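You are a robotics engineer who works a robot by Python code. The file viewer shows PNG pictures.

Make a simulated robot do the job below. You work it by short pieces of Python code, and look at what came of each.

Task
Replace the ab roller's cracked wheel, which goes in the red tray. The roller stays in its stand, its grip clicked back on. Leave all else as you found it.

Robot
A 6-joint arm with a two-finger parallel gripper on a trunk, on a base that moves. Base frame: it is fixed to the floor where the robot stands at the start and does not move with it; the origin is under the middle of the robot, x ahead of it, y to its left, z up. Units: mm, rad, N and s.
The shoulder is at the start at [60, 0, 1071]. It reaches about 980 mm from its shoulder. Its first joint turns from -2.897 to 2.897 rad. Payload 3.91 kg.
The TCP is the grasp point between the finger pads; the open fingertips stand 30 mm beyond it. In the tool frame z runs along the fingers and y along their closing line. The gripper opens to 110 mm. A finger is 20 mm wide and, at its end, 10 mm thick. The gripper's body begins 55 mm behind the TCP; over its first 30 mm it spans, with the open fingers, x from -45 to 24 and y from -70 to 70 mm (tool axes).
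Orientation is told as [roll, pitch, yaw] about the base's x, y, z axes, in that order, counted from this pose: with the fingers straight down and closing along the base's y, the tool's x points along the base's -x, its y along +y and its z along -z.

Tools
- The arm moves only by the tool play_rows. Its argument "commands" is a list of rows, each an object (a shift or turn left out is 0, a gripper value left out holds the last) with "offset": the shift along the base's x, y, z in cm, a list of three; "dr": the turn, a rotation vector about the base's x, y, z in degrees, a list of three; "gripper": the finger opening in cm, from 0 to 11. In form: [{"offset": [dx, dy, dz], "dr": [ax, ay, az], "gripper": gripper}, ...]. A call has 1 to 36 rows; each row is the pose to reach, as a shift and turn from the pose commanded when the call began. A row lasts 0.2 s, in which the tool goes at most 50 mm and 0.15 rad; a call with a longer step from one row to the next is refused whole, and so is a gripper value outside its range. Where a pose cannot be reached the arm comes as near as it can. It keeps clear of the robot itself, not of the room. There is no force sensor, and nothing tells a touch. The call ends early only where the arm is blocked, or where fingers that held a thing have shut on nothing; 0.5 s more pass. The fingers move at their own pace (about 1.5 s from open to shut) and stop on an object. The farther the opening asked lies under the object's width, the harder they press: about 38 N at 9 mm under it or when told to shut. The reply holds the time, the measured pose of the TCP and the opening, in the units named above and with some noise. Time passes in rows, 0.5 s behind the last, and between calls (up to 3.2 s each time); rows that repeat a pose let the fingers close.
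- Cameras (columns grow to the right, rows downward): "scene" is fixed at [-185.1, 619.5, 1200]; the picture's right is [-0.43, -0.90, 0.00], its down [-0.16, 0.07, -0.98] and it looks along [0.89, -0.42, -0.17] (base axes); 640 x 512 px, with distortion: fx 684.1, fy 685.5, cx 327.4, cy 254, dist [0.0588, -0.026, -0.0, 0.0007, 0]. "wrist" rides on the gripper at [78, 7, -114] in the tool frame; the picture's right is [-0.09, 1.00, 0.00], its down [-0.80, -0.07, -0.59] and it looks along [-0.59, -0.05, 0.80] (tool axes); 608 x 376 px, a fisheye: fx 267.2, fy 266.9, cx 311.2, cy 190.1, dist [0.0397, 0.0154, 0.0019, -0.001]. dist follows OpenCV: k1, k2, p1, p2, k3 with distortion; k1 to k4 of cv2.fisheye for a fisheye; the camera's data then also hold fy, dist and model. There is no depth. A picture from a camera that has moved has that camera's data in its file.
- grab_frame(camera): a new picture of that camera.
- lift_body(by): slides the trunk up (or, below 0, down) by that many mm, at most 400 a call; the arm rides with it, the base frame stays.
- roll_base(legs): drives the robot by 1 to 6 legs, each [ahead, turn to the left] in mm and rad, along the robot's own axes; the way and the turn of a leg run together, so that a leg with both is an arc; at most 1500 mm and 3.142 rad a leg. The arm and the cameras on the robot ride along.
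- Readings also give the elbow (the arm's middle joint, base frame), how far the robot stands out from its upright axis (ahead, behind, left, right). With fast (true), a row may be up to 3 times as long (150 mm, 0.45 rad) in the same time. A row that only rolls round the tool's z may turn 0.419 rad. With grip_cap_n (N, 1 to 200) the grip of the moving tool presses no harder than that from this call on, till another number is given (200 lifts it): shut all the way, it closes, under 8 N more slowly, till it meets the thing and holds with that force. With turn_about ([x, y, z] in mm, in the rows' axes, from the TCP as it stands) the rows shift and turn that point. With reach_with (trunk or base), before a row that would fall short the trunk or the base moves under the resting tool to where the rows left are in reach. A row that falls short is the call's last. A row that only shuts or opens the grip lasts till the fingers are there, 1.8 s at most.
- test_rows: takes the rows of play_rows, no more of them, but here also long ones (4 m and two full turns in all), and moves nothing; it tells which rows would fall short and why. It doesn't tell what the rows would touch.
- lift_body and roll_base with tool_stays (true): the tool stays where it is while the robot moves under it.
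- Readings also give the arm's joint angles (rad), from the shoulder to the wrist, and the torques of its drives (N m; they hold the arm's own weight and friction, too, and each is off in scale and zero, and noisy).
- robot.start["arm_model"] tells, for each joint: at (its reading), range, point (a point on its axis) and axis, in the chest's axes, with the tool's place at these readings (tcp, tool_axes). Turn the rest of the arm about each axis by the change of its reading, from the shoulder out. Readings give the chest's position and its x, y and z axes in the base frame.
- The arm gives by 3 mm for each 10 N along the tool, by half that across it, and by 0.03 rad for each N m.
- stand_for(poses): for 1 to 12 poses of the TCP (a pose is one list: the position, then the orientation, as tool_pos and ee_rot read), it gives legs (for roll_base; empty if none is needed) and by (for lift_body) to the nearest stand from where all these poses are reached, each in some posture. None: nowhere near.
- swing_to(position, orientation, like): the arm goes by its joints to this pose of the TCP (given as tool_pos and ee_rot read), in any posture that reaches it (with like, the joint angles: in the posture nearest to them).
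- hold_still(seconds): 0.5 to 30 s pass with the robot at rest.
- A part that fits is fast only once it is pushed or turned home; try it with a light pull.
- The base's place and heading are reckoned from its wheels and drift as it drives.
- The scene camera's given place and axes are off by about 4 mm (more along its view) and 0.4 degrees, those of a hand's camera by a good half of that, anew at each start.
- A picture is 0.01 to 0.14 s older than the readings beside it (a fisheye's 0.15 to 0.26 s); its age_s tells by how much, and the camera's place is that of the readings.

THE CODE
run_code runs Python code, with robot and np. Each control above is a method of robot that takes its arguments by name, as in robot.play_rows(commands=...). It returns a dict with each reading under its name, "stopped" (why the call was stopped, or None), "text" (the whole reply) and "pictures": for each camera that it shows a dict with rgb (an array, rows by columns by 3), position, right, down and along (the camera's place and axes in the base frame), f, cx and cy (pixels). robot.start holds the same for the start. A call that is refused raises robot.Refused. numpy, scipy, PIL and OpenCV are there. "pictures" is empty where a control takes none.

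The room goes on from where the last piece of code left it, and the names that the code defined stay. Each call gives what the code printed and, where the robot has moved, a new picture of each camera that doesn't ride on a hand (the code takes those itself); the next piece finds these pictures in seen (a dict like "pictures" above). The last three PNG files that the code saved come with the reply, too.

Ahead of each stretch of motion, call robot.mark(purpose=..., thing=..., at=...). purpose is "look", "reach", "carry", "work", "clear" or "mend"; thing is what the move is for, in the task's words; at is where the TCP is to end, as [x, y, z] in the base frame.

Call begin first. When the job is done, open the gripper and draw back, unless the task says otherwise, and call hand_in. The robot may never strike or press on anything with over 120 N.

Request:
begin()

```text
The code runs in /workdir/runs/start0.
time: 0.0
tool_pos: [494.9, -63.5, 1104.7]
ee_rot: [0.0, 0.0, 0.001]
opening: 110.0
joint angles: [0.145, 0.155, 0.0, 1.934, 0.0, 1.052, -0.145]
joint torques: [-0.75, -12.35, 0.25, -8.34, 0.12, 0.24, -0.13]
elbow: [156.9, -13.3, 1461.8]
trunk travel left (down, up): [-496.0, 114.0]
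robot x, y, heading: [-1.1, -2.2, 0.0]
stands out: [543.0, 260.0, 275.0, 263.0]
chest position: [-0.1, -0.3, 1070.8]
chest axes: [[1.0, 0.0, -0.0001], [0.0, 1.0, 0.0], [0.0001, 0.0, 1.0]]
at 0 s; pictures: scene
```

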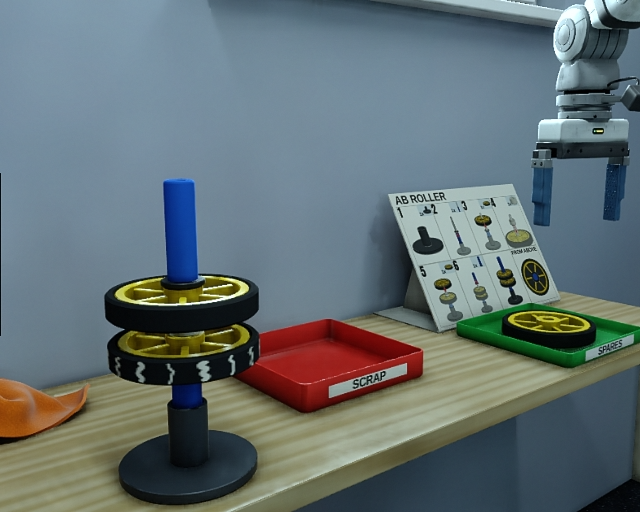

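```python
from PIL import Image
import cv2, json
print({k:(v if k not in('pictures',) else None) for k,v in robot.start.items()})
s=robot.grab_frame(camera='scene'); w=robot.grab_frame(camera='wrist')
S0=s['pictures']['scene']; W0=w['pictures']['wrist']
print({k:v for k,v in S0.items() if k!='rgb'})
print({k:v for k,v in W0.items() if k!='rgb'})
def crop(p,box,sc,name):
    im=Image.fromarray(np.asarray(p['rgb'] if isinstance(p,dict) else p).astype(np.uint8)).crop(box)
    im=im.resize((int(im.width*sc),int(im.height*sc)),Image.LANCZOS); im.save(name)
crop(S0,(370,170,580,340),5,'a.png')
crop(S0,(80,160,290,512),3,'b.png')
crop(W0,(0,0,608,376),2,'c.png')
```

```text
{'stopped': None, 'text': 'time: 0.0\ntool_pos: [494.9, -63.5, 1104.7]\nee_rot: [0.0, 0.0, 0.001]\nopening: 110.0\njoint angles: [0.145, 0.155, 0.0, 1.934, 0.0, 1.052, -0.145]\njoint torques: [-0.75, -12.35, 0.25, -8.34, 0.12, 0.24, -0.13]\nelbow: [156.9, -13.3, 1461.8]\ntrunk travel left (down, up): [-496.0, 114.0]\nrobot x, y, heading: [-1.1, -2.2, 0.0]\nstands out: [543.0, 260.0, 275.0, 263.0]\nchest position: [-0.1, -0.3, 1070.8]\nchest axes: [[1.0, 0.0, -0.0001], [0.0, 1.0, 0.0], [0.0001, 0.0, 1.0]]', 'time': 0.0, 'tool_pos': [494.9, -63.5, 1104.7], 'ee_rot': [0.0, 0.0, 0.001], 'opening': 110.0, 'joint angles': [0.145, 0.155, 0.0, 1.934, 0.0, 1.052, -0.145], 'joint torques': [-0.75, -12.35, 0.25, -8.34, 0.12, 0.24, -0.13], 'elbow': [156.9, -13.3, 1461.8], 'trunk travel left (down, up)': [-496.0, 114.0], 'robot x, y, heading': [-1.1, -2.2, 0.0], 'stands out': [543.0, 260.0, 275.0, 263.0], 'chest position': [-0.1, -0.3, 1070.8], 'chest axes': [[1.0, 0.0, -0.0001], [0.0, 1.0, 0.0], [0.0001, 0.0, 1.0]], 'pictures': None, 'arm_model': {'at': [0.14469, 0.15481, 0.0, 1.93452, 0.0, 1.05243, -0.14469], 'range':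 [[-2.86234, 2.86234], [-1.46608, 2.05949], [0.0, 0.0], [0.03491, 2.56563], [-2.86234, 2.86234], [-2.00713, 2.00713], [-3.00197, 3.00197]], 'point': [[59.9, 0.0, -159.8], [59.9, 0.0, 0.2], [78.2, -2.7, 118.7], [157.8, -14.3, 389.6], [278.1, -31.8, 363.7], [494.4, -63.4, 239.1], [494.4, -63.4, 169.1]], 'axis': [[0.0001, 0.0, -1.0], [0.1442, 0.9895, 0.0], [0.0, 0.0, 0.0], [0.1442, 0.9895, 0.0], [0.8595, -0.1253, -0.4955], [0.1442, 0.9895, 0.0], [0.0, 0.0, -1.0]], 'slides': [False, False, False, False, False, False, False], 'tcp': [494.4, -63.4, 34.1], 'tool_axes': [[-1.0, -0.0001, 0.0], [-0.0001, 1.0, 0.0], [0.0, 0.0, -1.0]]}}
{'position': array([-185.1,  619.5, 1200. ]), 'right': array([-0.4271, -0.9042,  0.    ]), 'down': array([-0.156 ,  0.0737, -0.985 ]), 'along': array([ 0.8906, -0.4207, -0.1726]), 'f': 684.1, 'cx': 327.4, 'cy': 254.0, 'fy': 685.5, 'dist': array([ 0.0588, -0.026 , -0.    ,  0.0007,  0.    ]), 'model': 'radial', 'age_s': 0.09}
{'position': array([ 416.8,  -56.1, 1218.7]), 'right': array([8.760e-02, 9.961e-01, 2.000e-04]), 'down': array([ 0.8016, -0.0706,  0.5937]), 'along': array([ 0.5914, -0.0519, -0.8047]), 'f': 267.2, 'cx': 311.2, 'cy': 190.1, 'fy': 266.9, 'dist': array([ 0.0397,  0.0154,  0.0019, -0.001 ]), 'model': 'fisheye', 'age_s': 0.183}
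at 0 s; pictures: a.png, b.png, c.png
```

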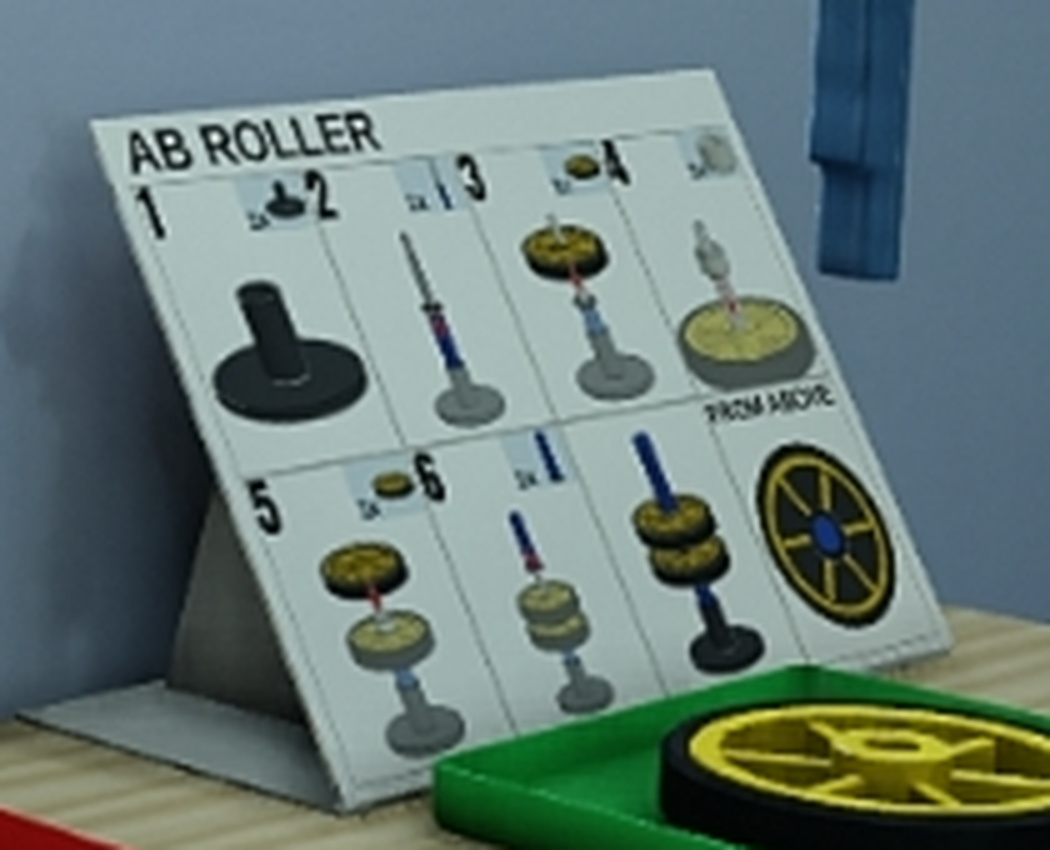

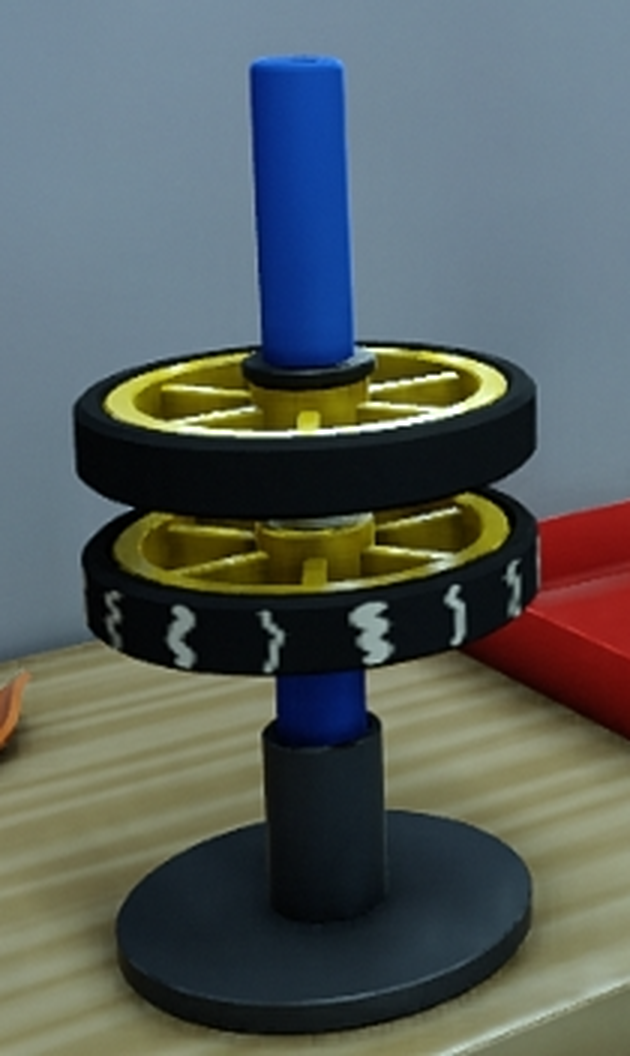

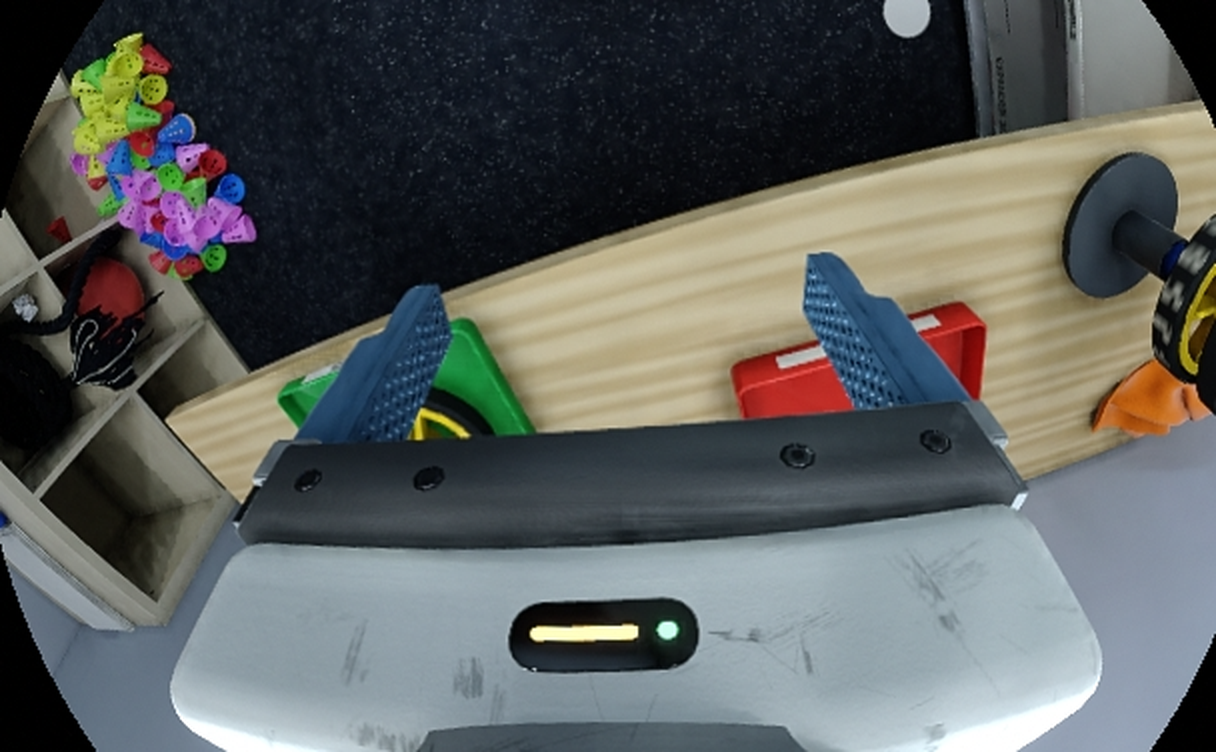

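```python
from scipy.spatial.transform import Rotation as Rot
from scipy.optimize import least_squares
from PIL import ImageDraw
def Kd(p):
    K=np.array([[p['f'],0,p['cx']],[0,p.get('fy',p['f']),p['cy']],[0,0,1.]]); return K,np.array(p['dist'],float)
def camR(p):
    R=np.array([p['right'],p['down'],p['along']],float).T
    u,_,vt=np.linalg.svd(R); return u@vt
def ray(p,uv):
    K,d=Kd(p); uv=np.array(uv,float).reshape(-1,1,2)
    n=(cv2.fisheye.undistortPoints(uv,K,d) if p['model']=='fisheye' else cv2.undistortPoints(uv,K,d)).reshape(-1,2)
    v=np.c_[n,np.ones(len(n))]@camR(p).T
    v/=np.linalg.norm(v,axis=1)[:,None]
    return v if len(v)>1 else v[0]
def proj(p,X):
    K,d=Kd(p); X=np.array(X,float).reshape(-1,3); c=(X-np.array(p['position']))@camR(p)
    if p['model']=='fisheye':
        r=np.hypot(c[:,0],c[:,1]); th=np.arctan2(r,c[:,2]); td=th*(1+d[0]*th**2+d[1]*th**4+d[2]*th**6+d[3]*th**8)
        s=td/np.maximum(r,1e-9); o=np.c_[K[0,0]*c[:,0]*s+K[0,2],K[1,1]*c[:,1]*s+K[1,2]]
    else:
        o=cv2.projectPoints(c,np.zeros(3),np.zeros(3),K,d)[0].reshape(-1,2)
    return o if len(o)>1 else o[0]
def onz(p,uv,z):
    v=ray(p,uv); o=np.array(p['position'])
    return o+v*((z-o[2])/v[...,2])[...,None]
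def tri(obs):
    A=np.zeros((3,3));b=np.zeros(3)
    for p,uv in obs:
        v=ray(p,uv);M=np.eye(3)-np.outer(v,v);A+=M;b+=M@np.array(p['position'])
    X=np.linalg.solve(A,b)
    return X.round(1),[np.round(proj(p,X)-uv,1) for p,uv in obs]
def grab(cam,n=6):
    fr=[robot.grab_frame(camera=cam)['pictures'][cam] for _ in range(n)]
    p=dict(fr[-1]); p['rgb']=np.mean([f['rgb'].astype(float) for f in fr],0)
    for k in('position','right','down','along'): p[k]=np.mean([f[k] for f in fr],0)
    return p
def view(p,box,sc,name,pts=None,lines=None,gamma=1.0,grid=20):
    a=np.clip(np.asarray(p['rgb'],float)/255,0,1)**gamma*255
    im=Image.fromarray(a.astype(np.uint8)).crop(box); im=im.resize((int(im.width*sc),int(im.height*sc)),Image.BICUBIC)
    d=ImageDraw.Draw(im)
    T=lambda u,v:((u+.5-box[0])*sc,(v+.5-box[1])*sc)
    if grid:
        for u in range((box[0]//grid+1)*grid,box[2],grid):
            x,_=T(u,0); d.line([(x,0),(x,8)],fill='white'); d.text((x+2,8),str(u),fill='magenta')
        for v in range((box[1]//grid+1)*grid,box[3],grid):
            _,y=T(0,v); d.line([(0,y),(8,y)],fill='white'); d.text((10,y-5),str(v),fill='magenta')
    for P in (lines or []):
        for u,v in np.reshape(P,(-1,2)):
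            x,y=T(u,v); d.ellipse([x-1,y-1,x+1,y+1],fill=(255,0,255))
    for u,v in (pts if pts is not None else []):
        x,y=T(u,v); d.line([(x-5,y),(x+5,y)],fill='cyan'); d.line([(x,y-5),(x,y+5)],fill='cyan')
    im.save(name)
S0=grab('scene',12); W0=grab('wrist',12)
view(S0,(90,165,280,345),6,'a.png',gamma=.7,grid=10)
view(S0,(220,290,640,430),3.5,'b.png',gamma=.8)
view(W0,(340,50,608,240),5,'c.png')
```

```text
at 0 s; pictures: a.png, b.png, c.png
```

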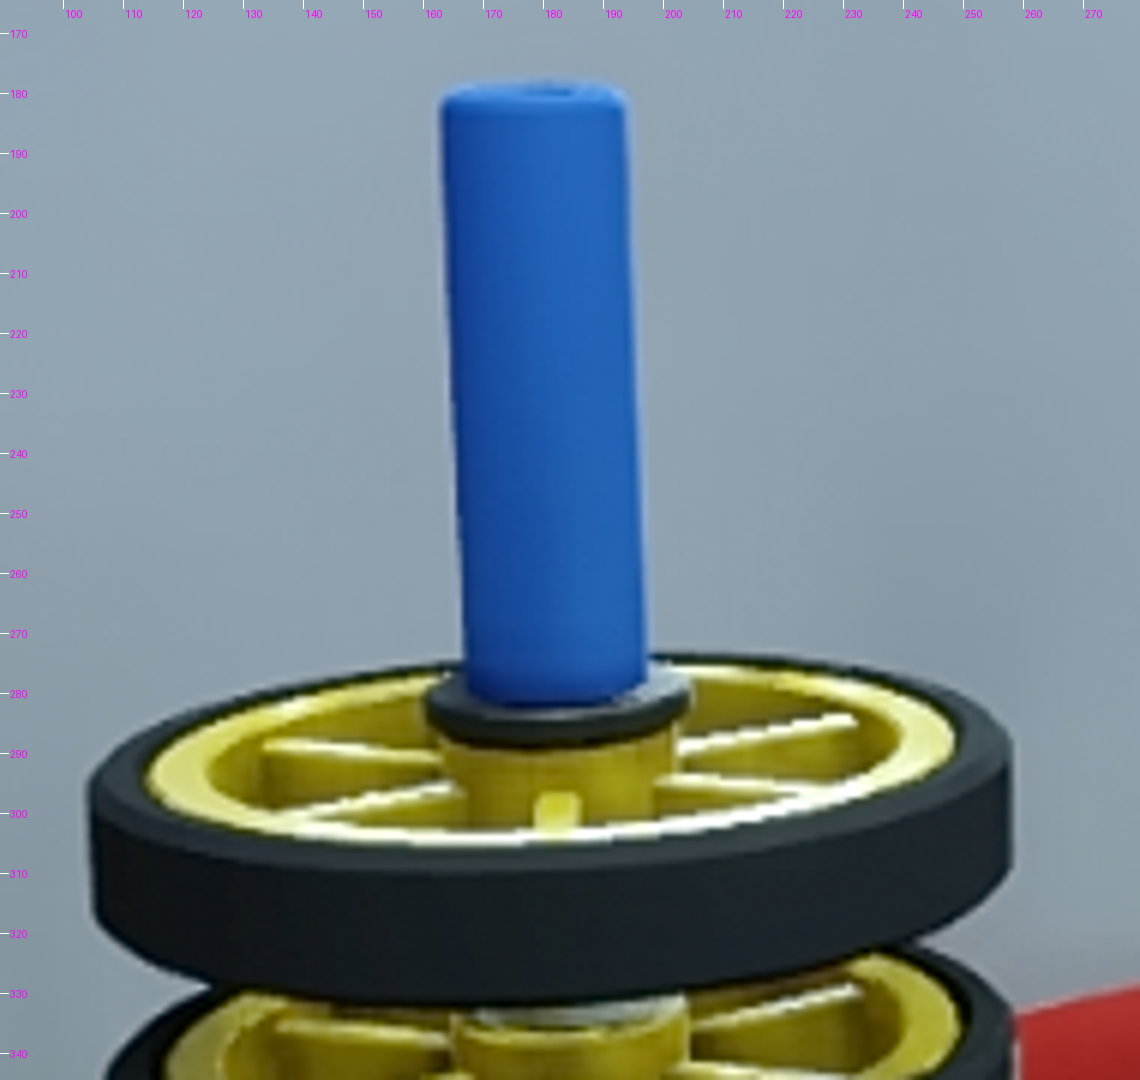

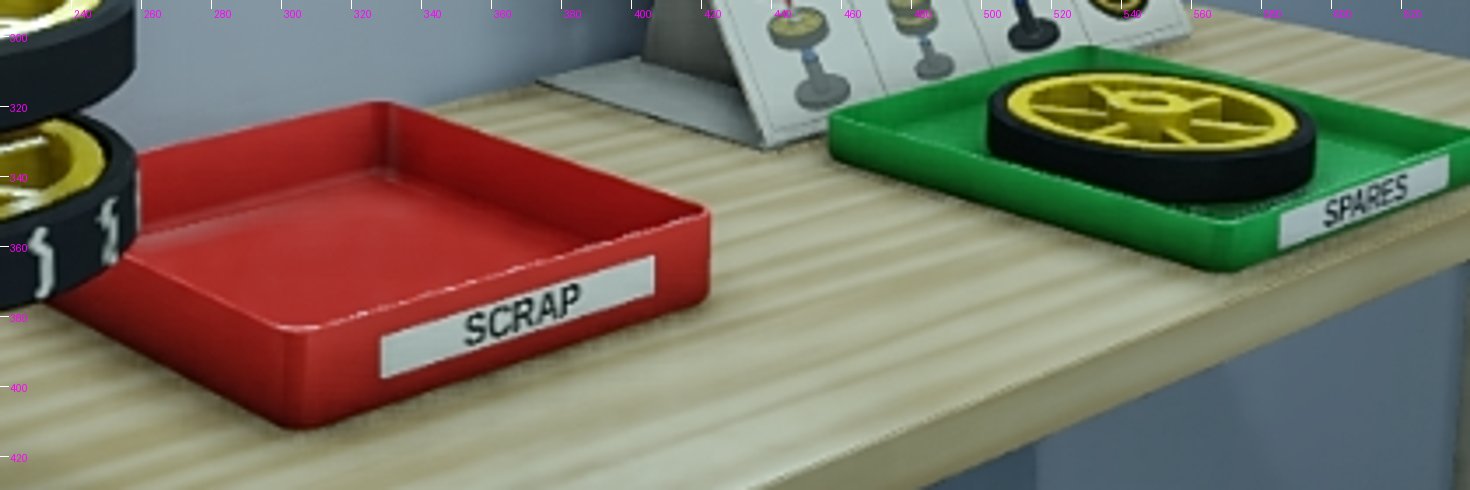

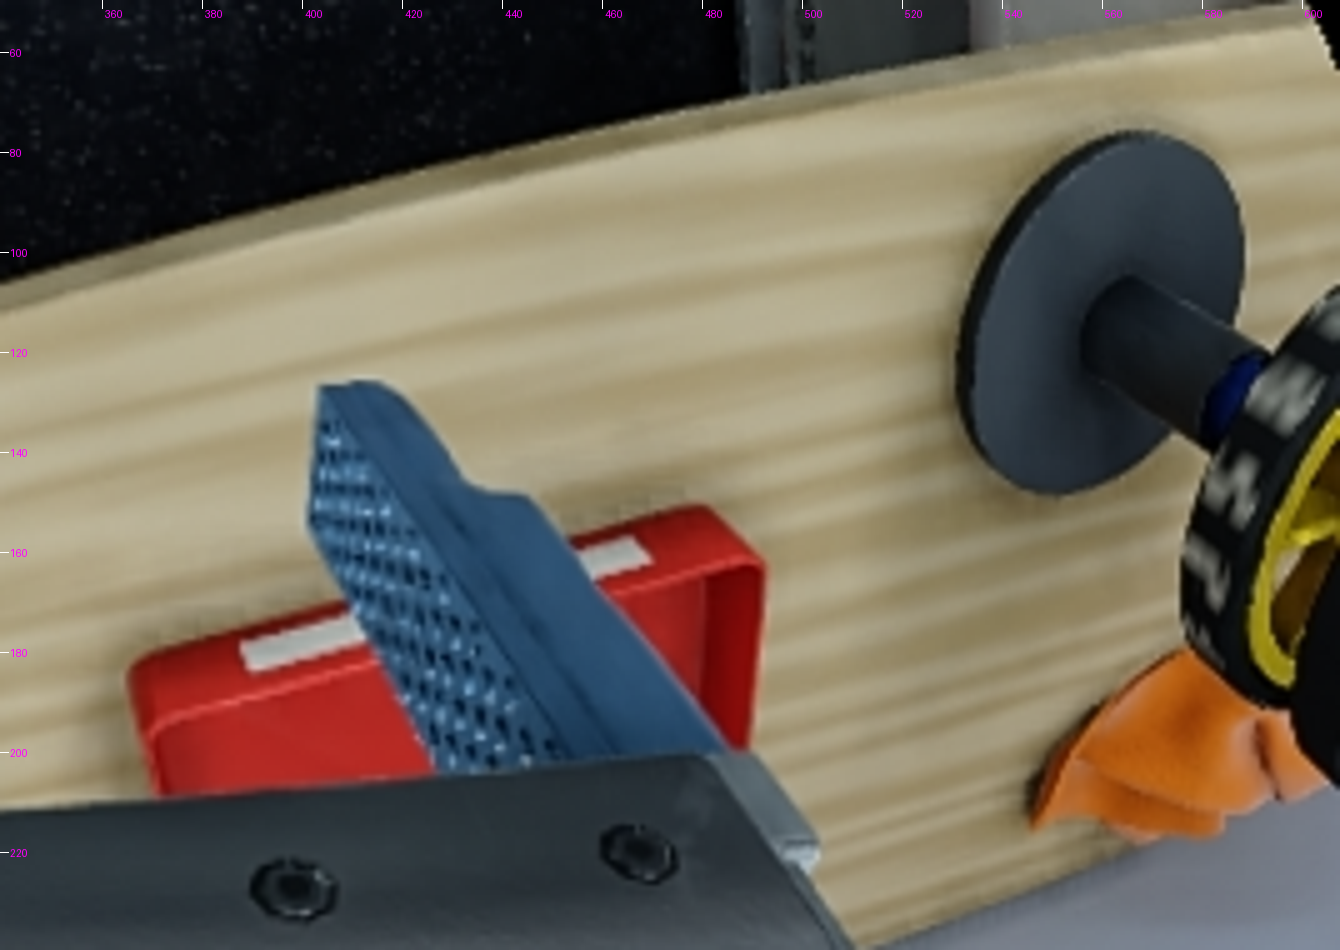

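```python
for a,b in [((328.4,385.8),(469.7,161.9)),((328.4,397.7),(466.3,156.9)),((406.4,362.4),(389.1,183.9)),((406.4,373.2),(387.5,178.1))]:
    print(tri([(S0,a),(W0,b)]))
view(S0,(90,310,280,512),6,'a.png',gamma=.6,grid=10)
view(S0,(480,295,620,365),9,'b.png',gamma=.7,grid=10)
view(W0,(70,120,300,260),5,'c.png')
```

```text
(array([660.8, 215.1, 840.5]), [array([2. , 2.3]), array([1.4, 1.8])])
(array([659.6, 216. , 823.6]), [array([1.8, 2. ]), array([1.3, 1.6])])
(array([696.8,  61.2, 842.1]), [array([2.3, 2. ]), array([1.6, 2. ])])
(array([695.4,  61.9, 825.2]), [array([2.1, 1.8]), array([1.5, 1.8])])
at 0 s; pictures: a.png, b.png, c.png
```

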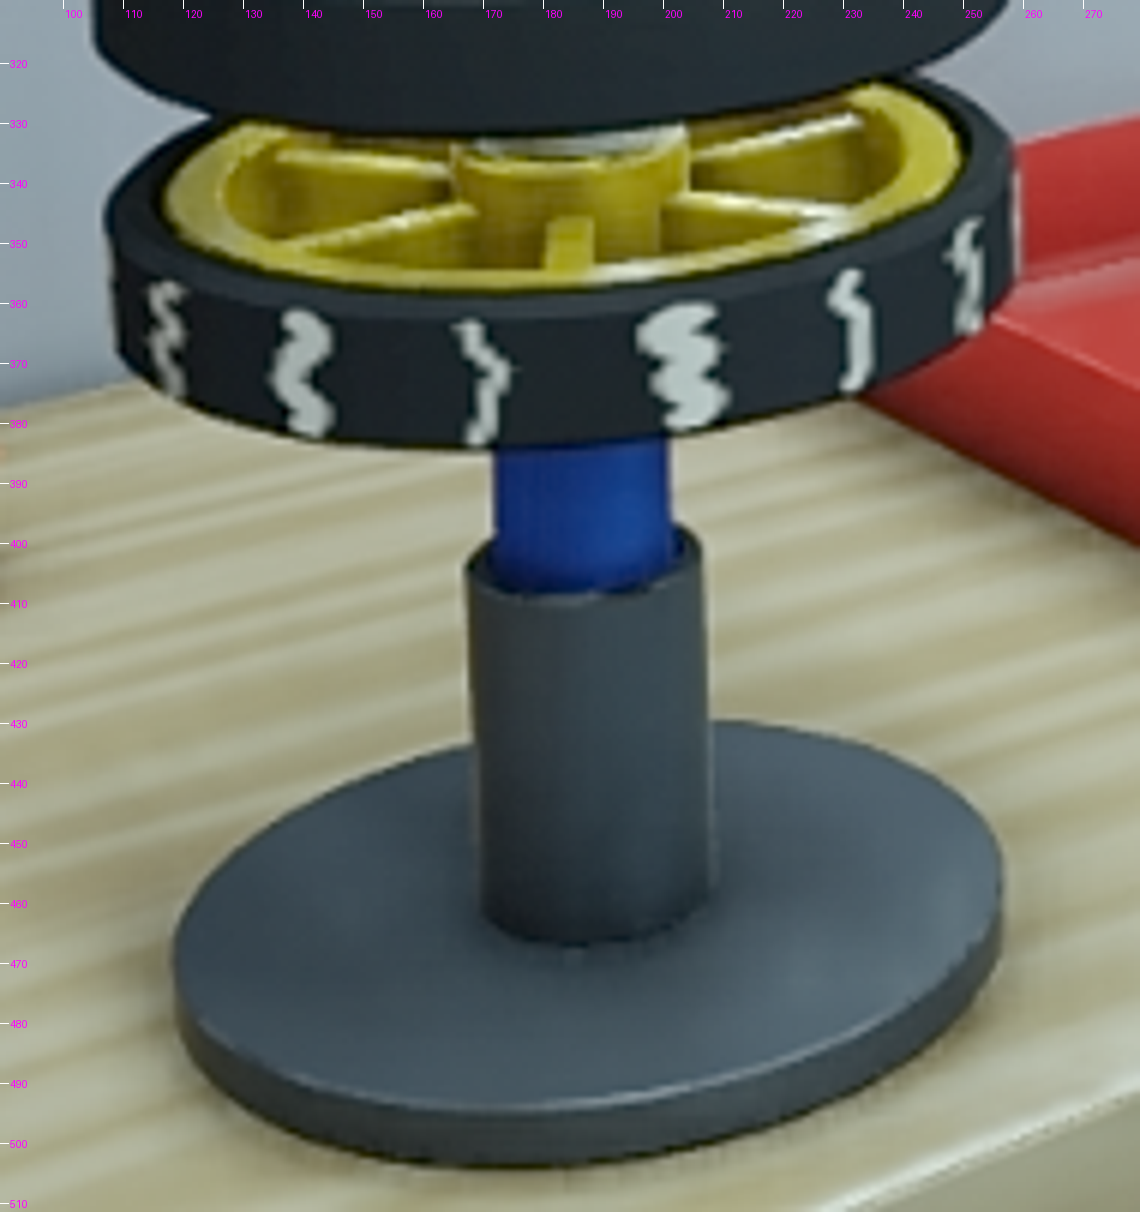

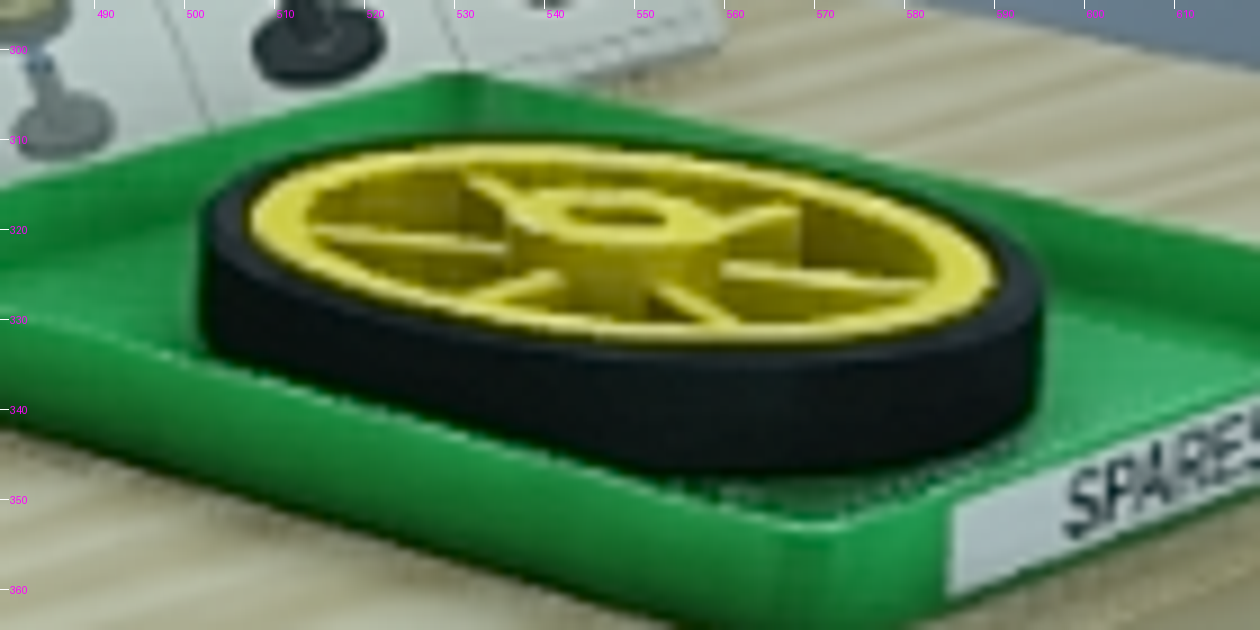

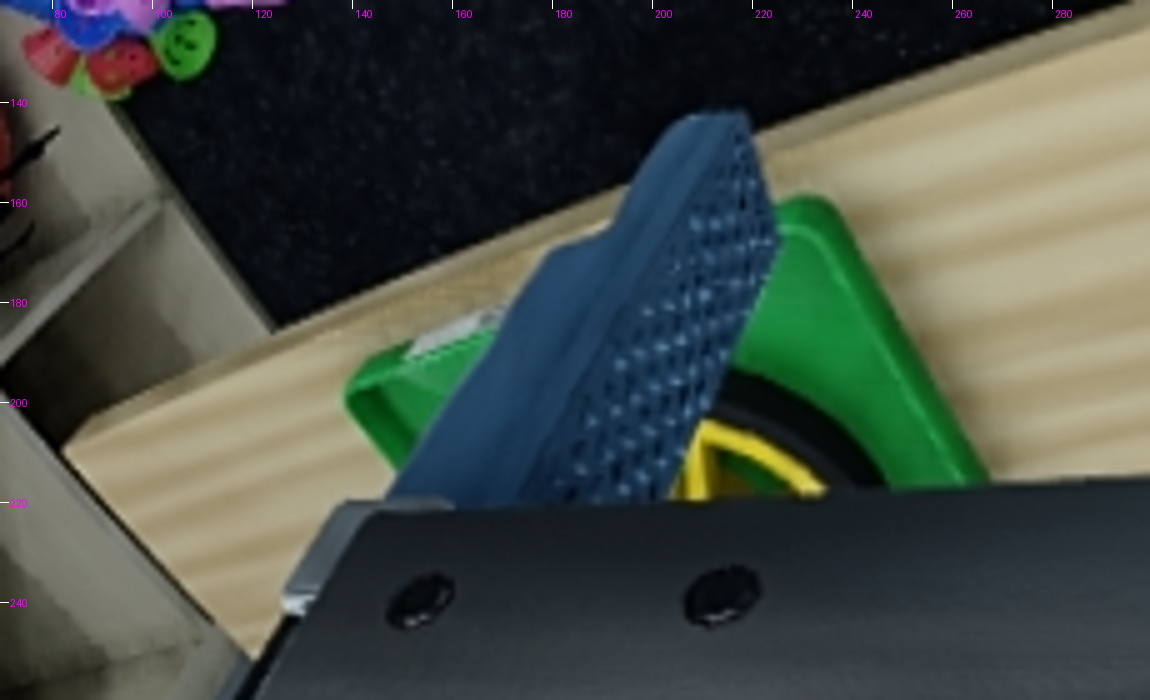

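```python
def px(pts,box,sc): return np.array(pts,float)/sc+np.array(box[:2])-.5
def circ(c,r,n=120,R=None):
    t=np.linspace(0,2*np.pi,n,endpoint=False); P=r*np.c_[np.cos(t),np.sin(t),0*t]
    if R is not None: P=P@R.T
    return np.array(c,float)+P
def cres(p,uv,c,r,R=None):
    Q=proj(p,circ(c,r,360,R)); out=[]
    for q in np.reshape(uv,(-1,2)):
        i=np.argmin(((Q-q)**2).sum(1)); t=Q[(i+1)%360]-Q[i-1]; t/=np.linalg.norm(t)
        out.append(t[0]*(q-Q[i])[1]-t[1]*(q-Q[i])[0])
    return np.array(out)
st_s=px([(174,960),(250,840),(350,782),(470,744),(720,720),(850,740),(960,797),(1003,880),(950,975),(800,1055),(640,1098),(480,1108),(320,1087),(210,1030)],(90,310),6)
st_w=px([(1140,131),(1200,150),(1240,215),(1244,270),(1235,322),(1170,437),(1120,475),(1060,493),(1000,465),(972,390),(978,310),(1020,215),(1075,158)],(340,50),5)
f=least_squares(lambda x:np.r_[cres(S0,st_s,x[:3],x[3]),cres(W0,st_w,x[:3],x[3])],[530,450,825,80]);print(f.x,f.fun.round(1))
c0=f.x[:3].copy()
# yellow rim circles
y_up=px([(145,772),(200,727),(300,697),(430,674),(700,665),(850,682),(930,708),(956,742),(900,780),(750,822),(600,840),(450,844),(300,835),(190,808)],(90,165),6)
y_lo=px([(164,205),(200,155),(250,125),(880,85),(940,115),(962,155),(910,210),(780,258),(640,283),(480,290),(330,281),(215,252)],(90,310),6)
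y_sp=px([(250,215),(300,178),(400,153),(550,145),(700,157),(850,191),(950,232),(996,278),(940,318),(800,340),(650,338),(500,320),(380,293),(290,258)],(480,295),9)
for nm,y,z in(('up',y_up,1020),('lo',y_lo,970)):
    f=least_squares(lambda x:cres(S0,y,[c0[0],x[0],x[1]],x[2]),[450,z,70]);print(nm,f.x,f.fun.round(1))
ry=f.x[2]
f=least_squares(lambda x:cres(S0,y_sp,x,ry),[730,-300,845]);print('sp',f.x,f.fun.round(1))
def onaxis(p,uv,xy):
    # nearest point of the ray to a vertical axis: z, signed lateral
    v=ray(p,uv);o=np.array(p['position']);h=v[:2]/np.linalg.norm(v[:2])
    t=(np.array(xy)-o[:2])@h/np.linalg.norm(v[:2]); X=o+t*v
    return round(X[2],1), round(float(h[0]*(X[1]-xy[1])-h[1]*(X[0]-xy[0])),1)
for q in [(440,105),(626,100),(466,680),(647,675),(423,700),(692,690),(423,722),(88,800),(1012,750),(92,905),(1012,865),(440,745),(678,730)]:
    print(q,onaxis(S0,px(q,(90,165),6),c0[:2]))
for q in [(105,220),(1017,165),(115,335),(1020,270),(450,150),(690,140),(464,570),(703,545),(492,500),(670,490)]:
    print(q,onaxis(S0,px(q,(90,310),6),c0[:2]))
```

```text
[571.4100879  440.40490566 820.20368359  80.01008987] [ 1.6  1.6  1.8  1.5  1.3  0.8 -1.  -2.6 -2.2 -2.1 -1.3 -1.  -0.1  0.6
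  3.3  0.5 -1.3 -1.7 -1.8 -2.2 -2.8 -3.  -1.6  1.   2.9  4.2  4.2]
up [ 443.5445527 1027.0342855   74.3763255] [-0.  -0.1  0.1  0.5  0.3 -0.  -0.3  0.1 -0.4  0.2  0.4  0.2  0.2 -0.4]
lo [443.03805158 970.40979046  74.18518534] [ 0.1 -0.4  0.1  0.5  0.1 -0.2 -0.2  0.1  0.3 -0.1  0.   0. ]
sp [ 783.00869394 -301.81975587  848.40361535] [ 0.  -0.5  0.1  0.6  0.6 -0.  -0.5 -0.   0.   0.2  0.1  0.  -0.1 -0. ]
(440, 105) (np.float64(1147.6), 20.0)
(626, 100) (np.float64(1148.1), -13.3)
(466, 680) (np.float64(1040.4), 19.7)
(647, 675) (np.float64(1039.8), -13.5)
(423, 700) (np.float64(1037.0), 27.7)
(692, 690) (np.float64(1036.6), -21.8)
(423, 722) (np.float64(1032.8), 27.8)
(88, 800) (np.float64(1023.0), 87.5)
(1012, 750) (np.float64(1023.9), -81.9)
(92, 905) (np.float64(1003.4), 87.8)
(1012, 865) (np.float64(1001.2), -81.5)
(440, 745) (np.float64(1028.2), 24.9)
(678, 730) (np.float64(1029.0), -18.9)
(105, 220) (np.float64(968.2), 87.3)
(1017, 165) (np.float64(967.4), -82.0)
(115, 335) (np.float64(946.1), 86.6)
(1020, 270) (np.float64(946.2), -82.2)
(450, 150) (np.float64(974.9), 25.1)
(690, 140) (np.float64(973.9), -19.6)
(464, 570) (np.float64(891.3), 25.5)
(703, 545) (np.float64(892.2), -19.8)
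(492, 500) (np.float64(904.8), 19.8)
(670, 490) (np.float64(903.8), -13.8)
at 0 s; pictures: none, as the robot has not moved
```

```python
def ortho(p,z,xr=(400,1100),yr=(-600,800),res=1.0):
    xs=np.arange(xr[1],xr[0],-res);ys=np.arange(yr[1],yr[0],-res)
    X,Y=np.meshgrid(xs,ys,indexing='ij');P=np.c_[X.ravel(),Y.ravel(),np.full(X.size,z)]
    uv=proj(p,P).astype(np.float32).reshape(X.shape+(2,))
    im=cv2.remap(np.clip(p['rgb'],0,255).astype(np.uint8),uv[...,0],uv[...,1],cv2.INTER_CUBIC)
    im=Image.fromarray(im);d=ImageDraw.Draw(im); st=100 if res>=.5 else 20
    for x in range(int(np.ceil(xr[0]/st)*st),int(xr[1]),st):
        d.text((2,(xr[1]-x)/res),str(x),fill='magenta')
        for y in range(int(np.ceil(yr[0]/st)*st),int(yr[1]),st):
            a,b=(yr[1]-y)/res,(xr[1]-x)/res; d.line([(a-3,b),(a+3,b)],fill='cyan');d.line([(a,b-3),(a,b+3)],fill='cyan')
            d.text((a,2),str(y),fill='magenta')
    return im
ortho(S0,810).save('a.png'); ortho(W0,810).save('b.png')
view(S0,(510,0,640,240),5,'c.png',gamma=.7)
AM=robot.start['arm_model']
def fk(q,chest=(0,0,1070.8),full=False):
    R=np.eye(3);t=np.zeros(3);pts=[]
    for i in range(7):
        a=np.array(AM['axis'][i]);p=np.array(AM['point'][i]); pts.append(R@p+t+chest)
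        if not a.any(): continue
        Ri=Rot.from_rotvec(a/np.linalg.norm(a)*(q[i]-AM['at'][i])).as_matrix()
        t=t+R@(p-Ri@p);R=R@Ri
    o=(R@np.array(AM['tcp'])+t+chest, R@np.array(AM['tool_axes']).T)
    return o+(pts,) if full else o
lo=np.array([r[0] for r in AM['range']]);hi=np.array([r[1] for r in AM['range']]);ix=[0,1,3,4,5,6]
def ik(P,R,q0,chest=(0,0,1070.8)):
    def f(x):
        q=np.zeros(7);q[ix]=x;p,r=fk(q,chest);return np.r_[p-P,200*Rot.from_matrix(r@R.T).as_rotvec()]
    s=least_squares(f,np.clip(np.array(q0)[ix],lo[ix]+1e-3,hi[ix]-1e-3),bounds=(lo[ix],hi[ix]));q=np.zeros(7);q[ix]=s.x
    return q,np.linalg.norm(s.fun)
print(fk(AM['at']))
```

```text
(array([ 494.4,  -63.4, 1104.9]), array([[-1.e+00, -1.e-04,  0.e+00],
       [-1.e-04,  1.e+00,  0.e+00],
       [ 0.e+00,  0.e+00, -1.e+00]]))
at 0 s; pictures: a.png, b.png, c.png
```

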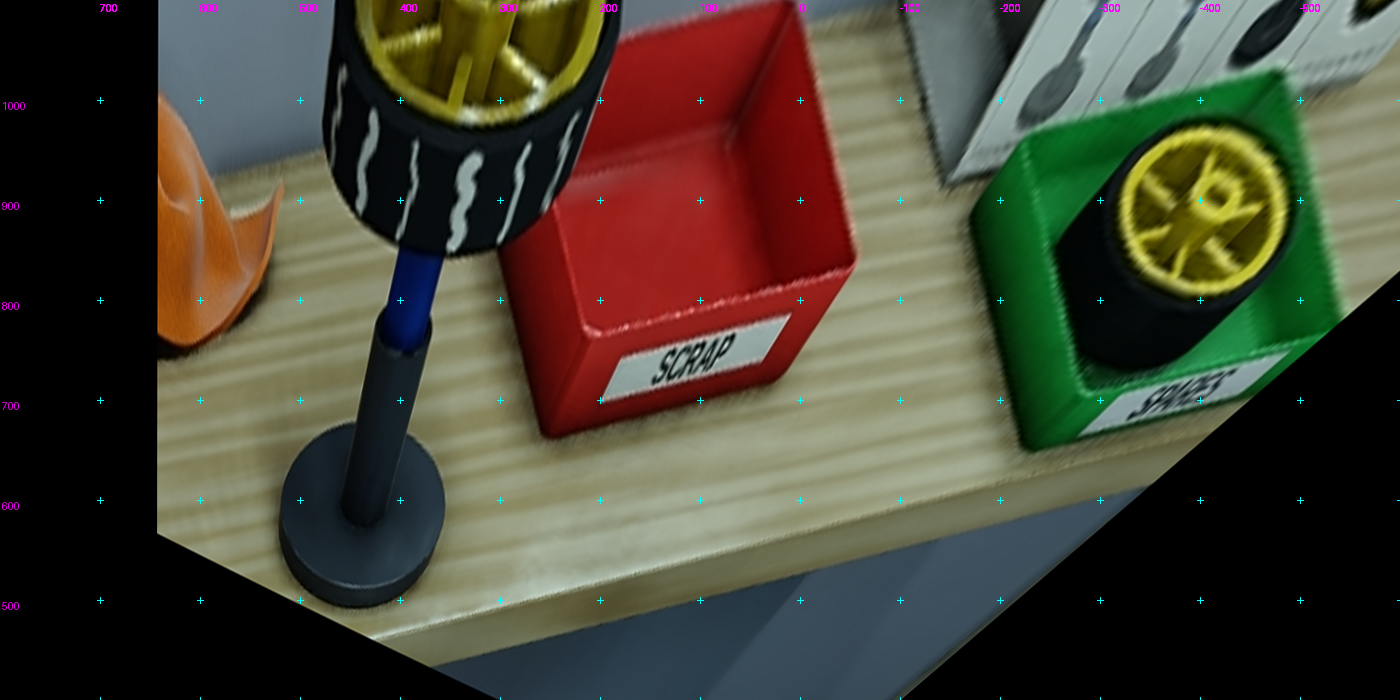

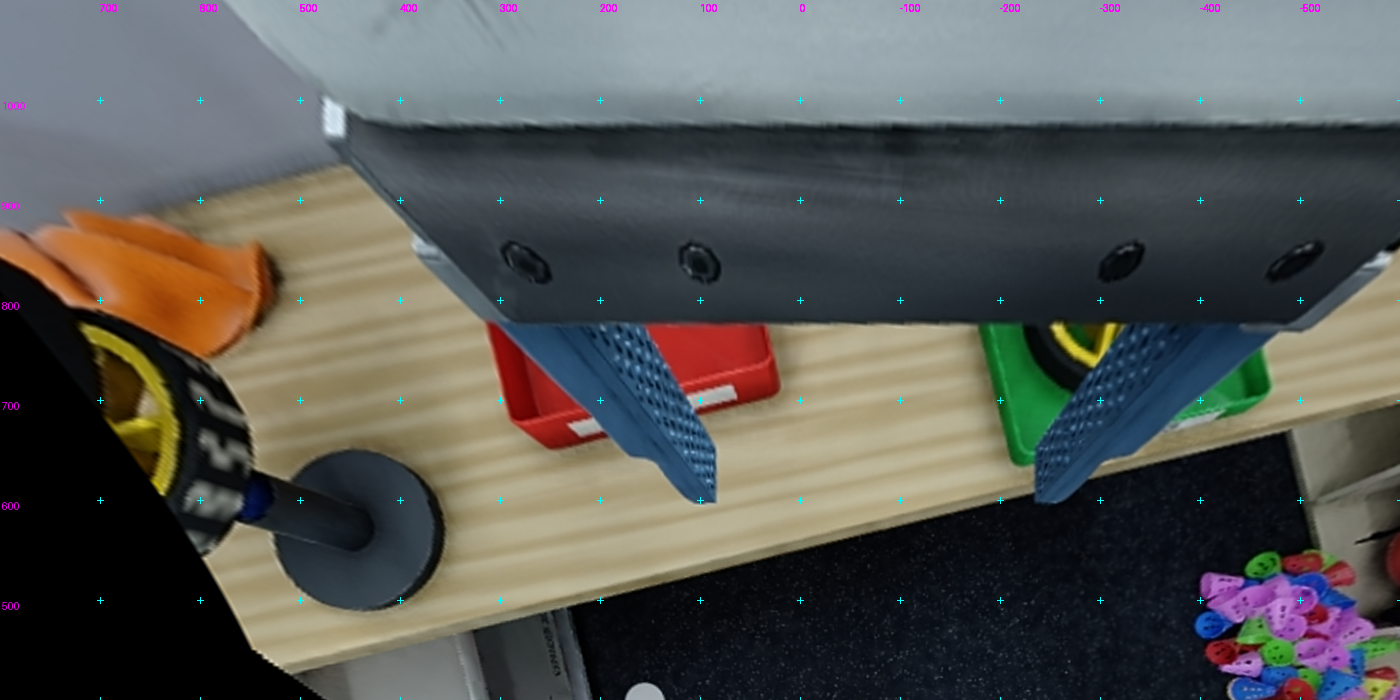

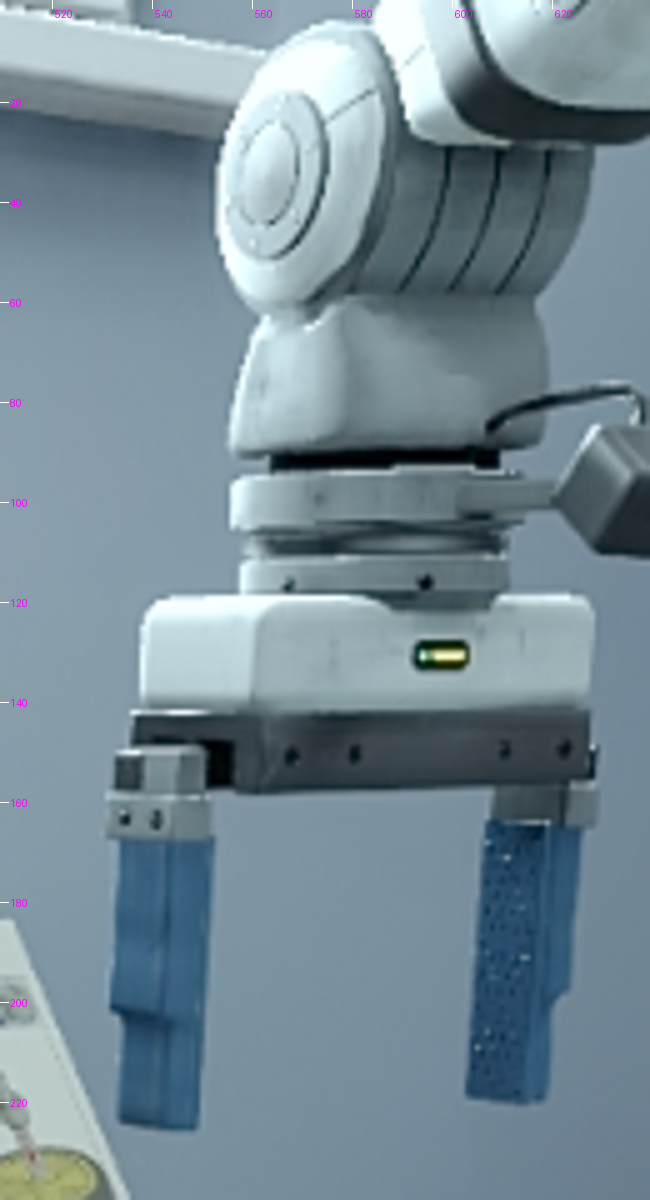

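```python
R0=np.diag([-1.,1,-1])
def TR(h,tilt=0):
    # h: azimuth of the tool's +y (deg); tilt: lean about the closing line, camera on top
    return Rot.from_euler('z',h-90,degrees=True).as_matrix()@R0@Rot.from_euler('y',tilt,degrees=True).as_matrix()
print(TR(17,30).round(2))
T0=np.array([494.9,-63.5,1104.7])
for uv in[(145.5,222),(481.5,200)]: print('rail',(onz(W0,uv,1104.7+55)-T0)@R0)
for uv in[(218.5,141.5),(225,167),(403,126),(401,154)]: print('tip',(onz(W0,uv,1104.7-30)-T0)@R0)
for nm,c,z,pts,box,sc in(('up',(571.4,443.5),1023,[(268,745),(852,718),(557,795),(290,817),(800,790)],(90,165),6),('lo',(571.4,443),966.5,[(280,157),(858,120),(568,262),(290,250),(845,214)],(90,310),6),('sp',(783,-301.8),844.4,[(315,232),(470,178),(797,210),(925,287),(725,320),(475,300)],(480,295),9)):
    P=onz(S0,px(pts,box,sc),z)[:,:2]-c; print(nm,np.degrees(np.arctan2(P[:,1],P[:,0])).round(1)%360,np.hypot(*P.T).round(1))
print('red',onz(S0,px([(385,100),(712,207),(297,332)],(220,290),3.5),850))
def d2(a): return np.array([np.cos(np.radians(a)),np.sin(np.radians(a)),0])
for ch in (1071,1171):
  for nm,P,R in[('grip',[571,443,1125],TR(17)),('gripup',[571,443,1260],TR(17)),('w',np.array([571,443,1028])-75*d2(17),TR(17,30)),('wup',np.array([571,443,1200])-75*d2(17),TR(17,30)),
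    ('spc',[571,443,995],TR(17,55)),('spcup',[571,443,1190],TR(17,55)),('spctab',[600,120,835],TR(0,55)),('park',np.array([680,-95,845])-75*d2(17),TR(17,30)),('red',np.array([800,165,848])-75*d2(10),TR(10,30)),('spare',np.array([783,-302,848])-75*d2(-33),TR(-33,30))]:
    q,e=ik(np.array(P,float),R,[-.4,.5,0,1.3,0,1.3,1.5],(0,0,ch));print(ch,nm,q.round(2),round(e,1))
```

```text
[[-0.25  0.96 -0.15]
 [ 0.83  0.29  0.48]
 [ 0.5   0.   -0.87]]
rail [ 26.11602939 -54.53950238 -55.        ]
rail [ 25.98929854  57.78996508 -55.        ]
tip [ 14.29391859 -55.39359519  30.        ]
tip [ -4.22819101 -56.01449693  30.        ]
tip [14.73940776 56.68189856 30.        ]
tip [-4.47158235 57.05197508 30.        ]
up [ 47.5 285.4 164.8 109.2 222.9] [63.  64.8 23.3 56.3 51.7]
lo [ 47.5 286.8 165.1 107.  225.7] [63.9 65.2 47.5 58.4 57.6]
sp [ 46.2 344.8 281.6 223.8 163.8 104.7] [60.8 65.4 64.1 60.8 47.2 50.8]
red [[972.0361852   68.43058136 850.        ]
 [734.26103149  10.32062813 850.        ]
 [667.18933196 253.13049839 850.        ]]
1071 grip [-0.71  0.77  0.    0.92  0.    1.46  1.99] 0.0
1071 gripup [-0.71  0.95  0.    0.2   0.    1.98  1.99] 6.7
1071 w [-0.6   0.57  0.    1.62  0.66  0.9   1.47] 0.0
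1071 wup [-0.6   0.43  0.    1.36  0.53  1.23  1.73] 0.0
1071 spc [-0.47  0.82  0.    1.44  1.16  1.08  1.04] 0.0
1071 spcup [-0.47  0.62  0.    1.24  1.01  1.27  1.43] 0.0
1071 spctab [0.09 0.96 0.   1.74 1.21 1.06 0.51] 0.0
1071 park [0.36 0.94 0.   1.48 0.46 1.1  0.63] 0.0
1071 red [-0.07  1.09  0.    1.15  0.61  1.05  1.12] 0.0
1071 spare [0.52 1.12 0.   1.09 0.63 1.01 1.26] 0.0
1171 grip [-0.71  0.81  0.    1.11  0.    1.22  1.99] 0.0
1171 gripup [-0.71  0.77  0.    0.81  0.    1.56  1.99] 0.0
1171 w [-0.6   0.71  0.    1.68  0.78  0.74  1.29] 0.0
1171 wup [-0.6   0.49  0.    1.54  0.59  1.03  1.59] 0.0
1171 spc [-0.47  0.98  0.    1.44  1.24  1.02  0.88] 0.0
1171 spcup [-0.47  0.7   0.    1.38  1.08  1.16  1.22] 0.0
1171 spctab [0.09 1.18 0.   1.63 1.26 1.03 0.4 ] 0.0
1171 park [0.36 1.13 0.   1.41 0.49 0.99 0.56] 0.0
1171 red [-0.07  1.27  0.    1.07  0.65  0.97  1.05] 0.0
1171 spare [0.52 1.3  0.   1.   0.67 0.93 1.19] 0.0
at 0 s; pictures: none, as the robot has not moved
```

```python
from scipy.spatial.transform import Slerp
LOG=[]
def rdR(r): return Rot.from_euler('xyz',r['ee_rot']).as_matrix()@R0
CMD={'P':T0.copy(),'R':R0.copy(),'g':110.}
def show(r):
    e=Rot.from_matrix(rdR(r)@CMD['R'].T).as_rotvec()
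    print('t',r['time'],'pos',r['tool_pos'],'err',(np.array(r['tool_pos'])-CMD['P']).round(1),'roterr',np.degrees(e).round(2),'open',r['opening'],'stop',r['stopped'],'\n  q',r['joint angles'],'tau',r['joint torques'],'chest',r['chest position'])
def plan(wps,v=40,w=0.11,blend=40,acc=14):
    # wps: list of (P,R,g[,vmax]); returns absolute poses, one per row, corners rounded, eased
    Ps=[CMD['P']];Rs=[CMD['R']];gs=[CMD['g']];vs=[]
    for q in wps:
        Ps.append(np.array(q[0],float));Rs.append(Rs[-1] if len(q)<2 or q[1] is None else q[1]);gs.append(gs[-1] if len(q)<3 or q[2] is None else q[2]);vs.append(q[3] if len(q)>3 else v)
    n=len(wps);Ps=np.array(Ps);L=np.maximum(np.linalg.norm(np.diff(Ps,axis=0),axis=1),1e-6)
    u=np.linspace(0,n,400*n+1);P=np.array([np.interp(u,range(n+1),Ps[:,k]) for k in range(3)]).T
    for i in range(1,n):
        b=blend[i-1] if hasattr(blend,'__len__') else blend
        a0=min(b/L[i-1],.5);a1=min(b/L[i],.5);m=(u>i-a0)&(u<i+a1)
        if not m.any(): continue
        t=((u[m]-(i-a0))/(a0+a1))[:,None];A=Ps[i]+(Ps[i-1]-Ps[i])*a0;B=Ps[i]+(Ps[i+1]-Ps[i])*a1
        P[m]=(1-t)**2*A+2*t*(1-t)*Ps[i]+t*t*B
    sl=Slerp(range(n+1),Rot.from_matrix(Rs));seg=np.minimum(u[:-1].astype(int),n-1)
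    ang=np.array([Rot.from_matrix(Rs[i+1]@Rs[i].T).magnitude() for i in range(n)])[seg]/400
    vm=np.array(vs,float)[seg];ds=np.maximum(np.maximum(np.linalg.norm(np.diff(P,axis=0),axis=1),ang*vm/w),1e-9)
    sp=np.r_[0,np.minimum(vm[1:],vm[:-1]),0]
    for i in range(1,len(sp)): sp[i]=min(sp[i],np.sqrt(sp[i-1]**2+2*acc*ds[i-1]))
    for i in range(len(sp)-2,-1,-1): sp[i]=min(sp[i],np.sqrt(sp[i+1]**2+2*acc*ds[i]))
    T=np.r_[0,np.cumsum(2*ds/(sp[1:]+sp[:-1]))];N=max(1,int(np.ceil(T[-1])));uu=np.interp(np.arange(1,N+1)*T[-1]/N,T,u)
    return [(np.array([np.interp(x,u,P[:,k]) for k in range(3)]),sl(min(x,n)).as_matrix(),gs[min(int(np.ceil(x-1e-9)),n)]) for x in uu]
def torows(poses):
    return [{'offset':((P-CMD['P'])/10).round(4).tolist(),'dr':np.degrees(Rot.from_matrix(R@CMD['R'].T).as_rotvec()).round(4).tolist(),'gripper':round(g/10,3)} for P,R,g in poses]
def play(poses,**kw):
    global last
    assert len(poses)<=36,len(poses)
    r=robot.play_rows(commands=torows(poses),**kw)
    CMD['P'],CMD['R'],CMD['g']=poses[-1]; last=r; LOG.append(r); show(r); return r
def go(wps,v=40,w=0.11,blend=40,acc=14,then=None,**kw):
    ps=plan(wps,v,w,blend,acc)
    if then is not None: ps.append((ps[-1][0],ps[-1][1],then))
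    return play(ps,**kw)
def grip(g,**kw): return play([(CMD['P'],CMD['R'],g)],**kw)
def mark(p,t,at): robot.mark(purpose=p,thing=t,at=[float(round(a,1)) for a in at])
SN={}
def snap(name,n=6):
    w=grab('wrist',n);s=grab('scene',n)
    rs=[robot.grab_frame(camera='scene') for _ in range(1)]
    SN[name]=dict(w=w,s=s,P=np.array(last['tool_pos']),R=rdR(last),cP=CMD['P'].copy(),cR=CMD['R'].copy(),g=last['opening'],r=last); return w,s
AX=np.array([571.,443,0]);Z=np.array([0,0,1.])
mark('reach','grip of the ab roller',AX+1205*Z)
last=robot.lift_body(by=100); CMD['P']=CMD['P']+100*Z; show(last)
ps=plan([(AX+1205*Z,TR(16),70)]); print(len(ps)); print(robot.test_rows(commands=torows(ps))['text'])
play(ps)
w,s=snap('pre')
print(robot.grab_frame(camera='scene')['text'])
view(w,(0,0,608,376),2.2,'a.png',grid=40)
```

```text
t 1.8 pos [494.3, -62.7, 1203.7] err [-0.6  0.8 -1. ] roterr [-0.    0.11  0.06] open 110.0 stop None 
  q [0.145, 0.155, 0.0, 1.936, 0.0, 1.052, -0.145] tau [-1.01, -12.58, -0.05, -8.49, 0.11, 0.3, -0.22] chest [-0.3, -0.7, 1170.9]
16
every row is in reach
t 5.5 pos [570.7, 444.6, 1204.4] err [-0.3  1.6 -0.6] roterr [ 0.18 -0.01  0.2 ] open 70.1 stop None 
  q [-0.716, 0.766, 0.0, 0.969, 0.002, 1.405, 2.004] tau [-1.07, -23.6, -0.01, -9.08, 0.08, 0.2, -0.1] chest [-0.2, -0.6, 1170.9]
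taken
at 6 s; pictures: scene, a.png
```

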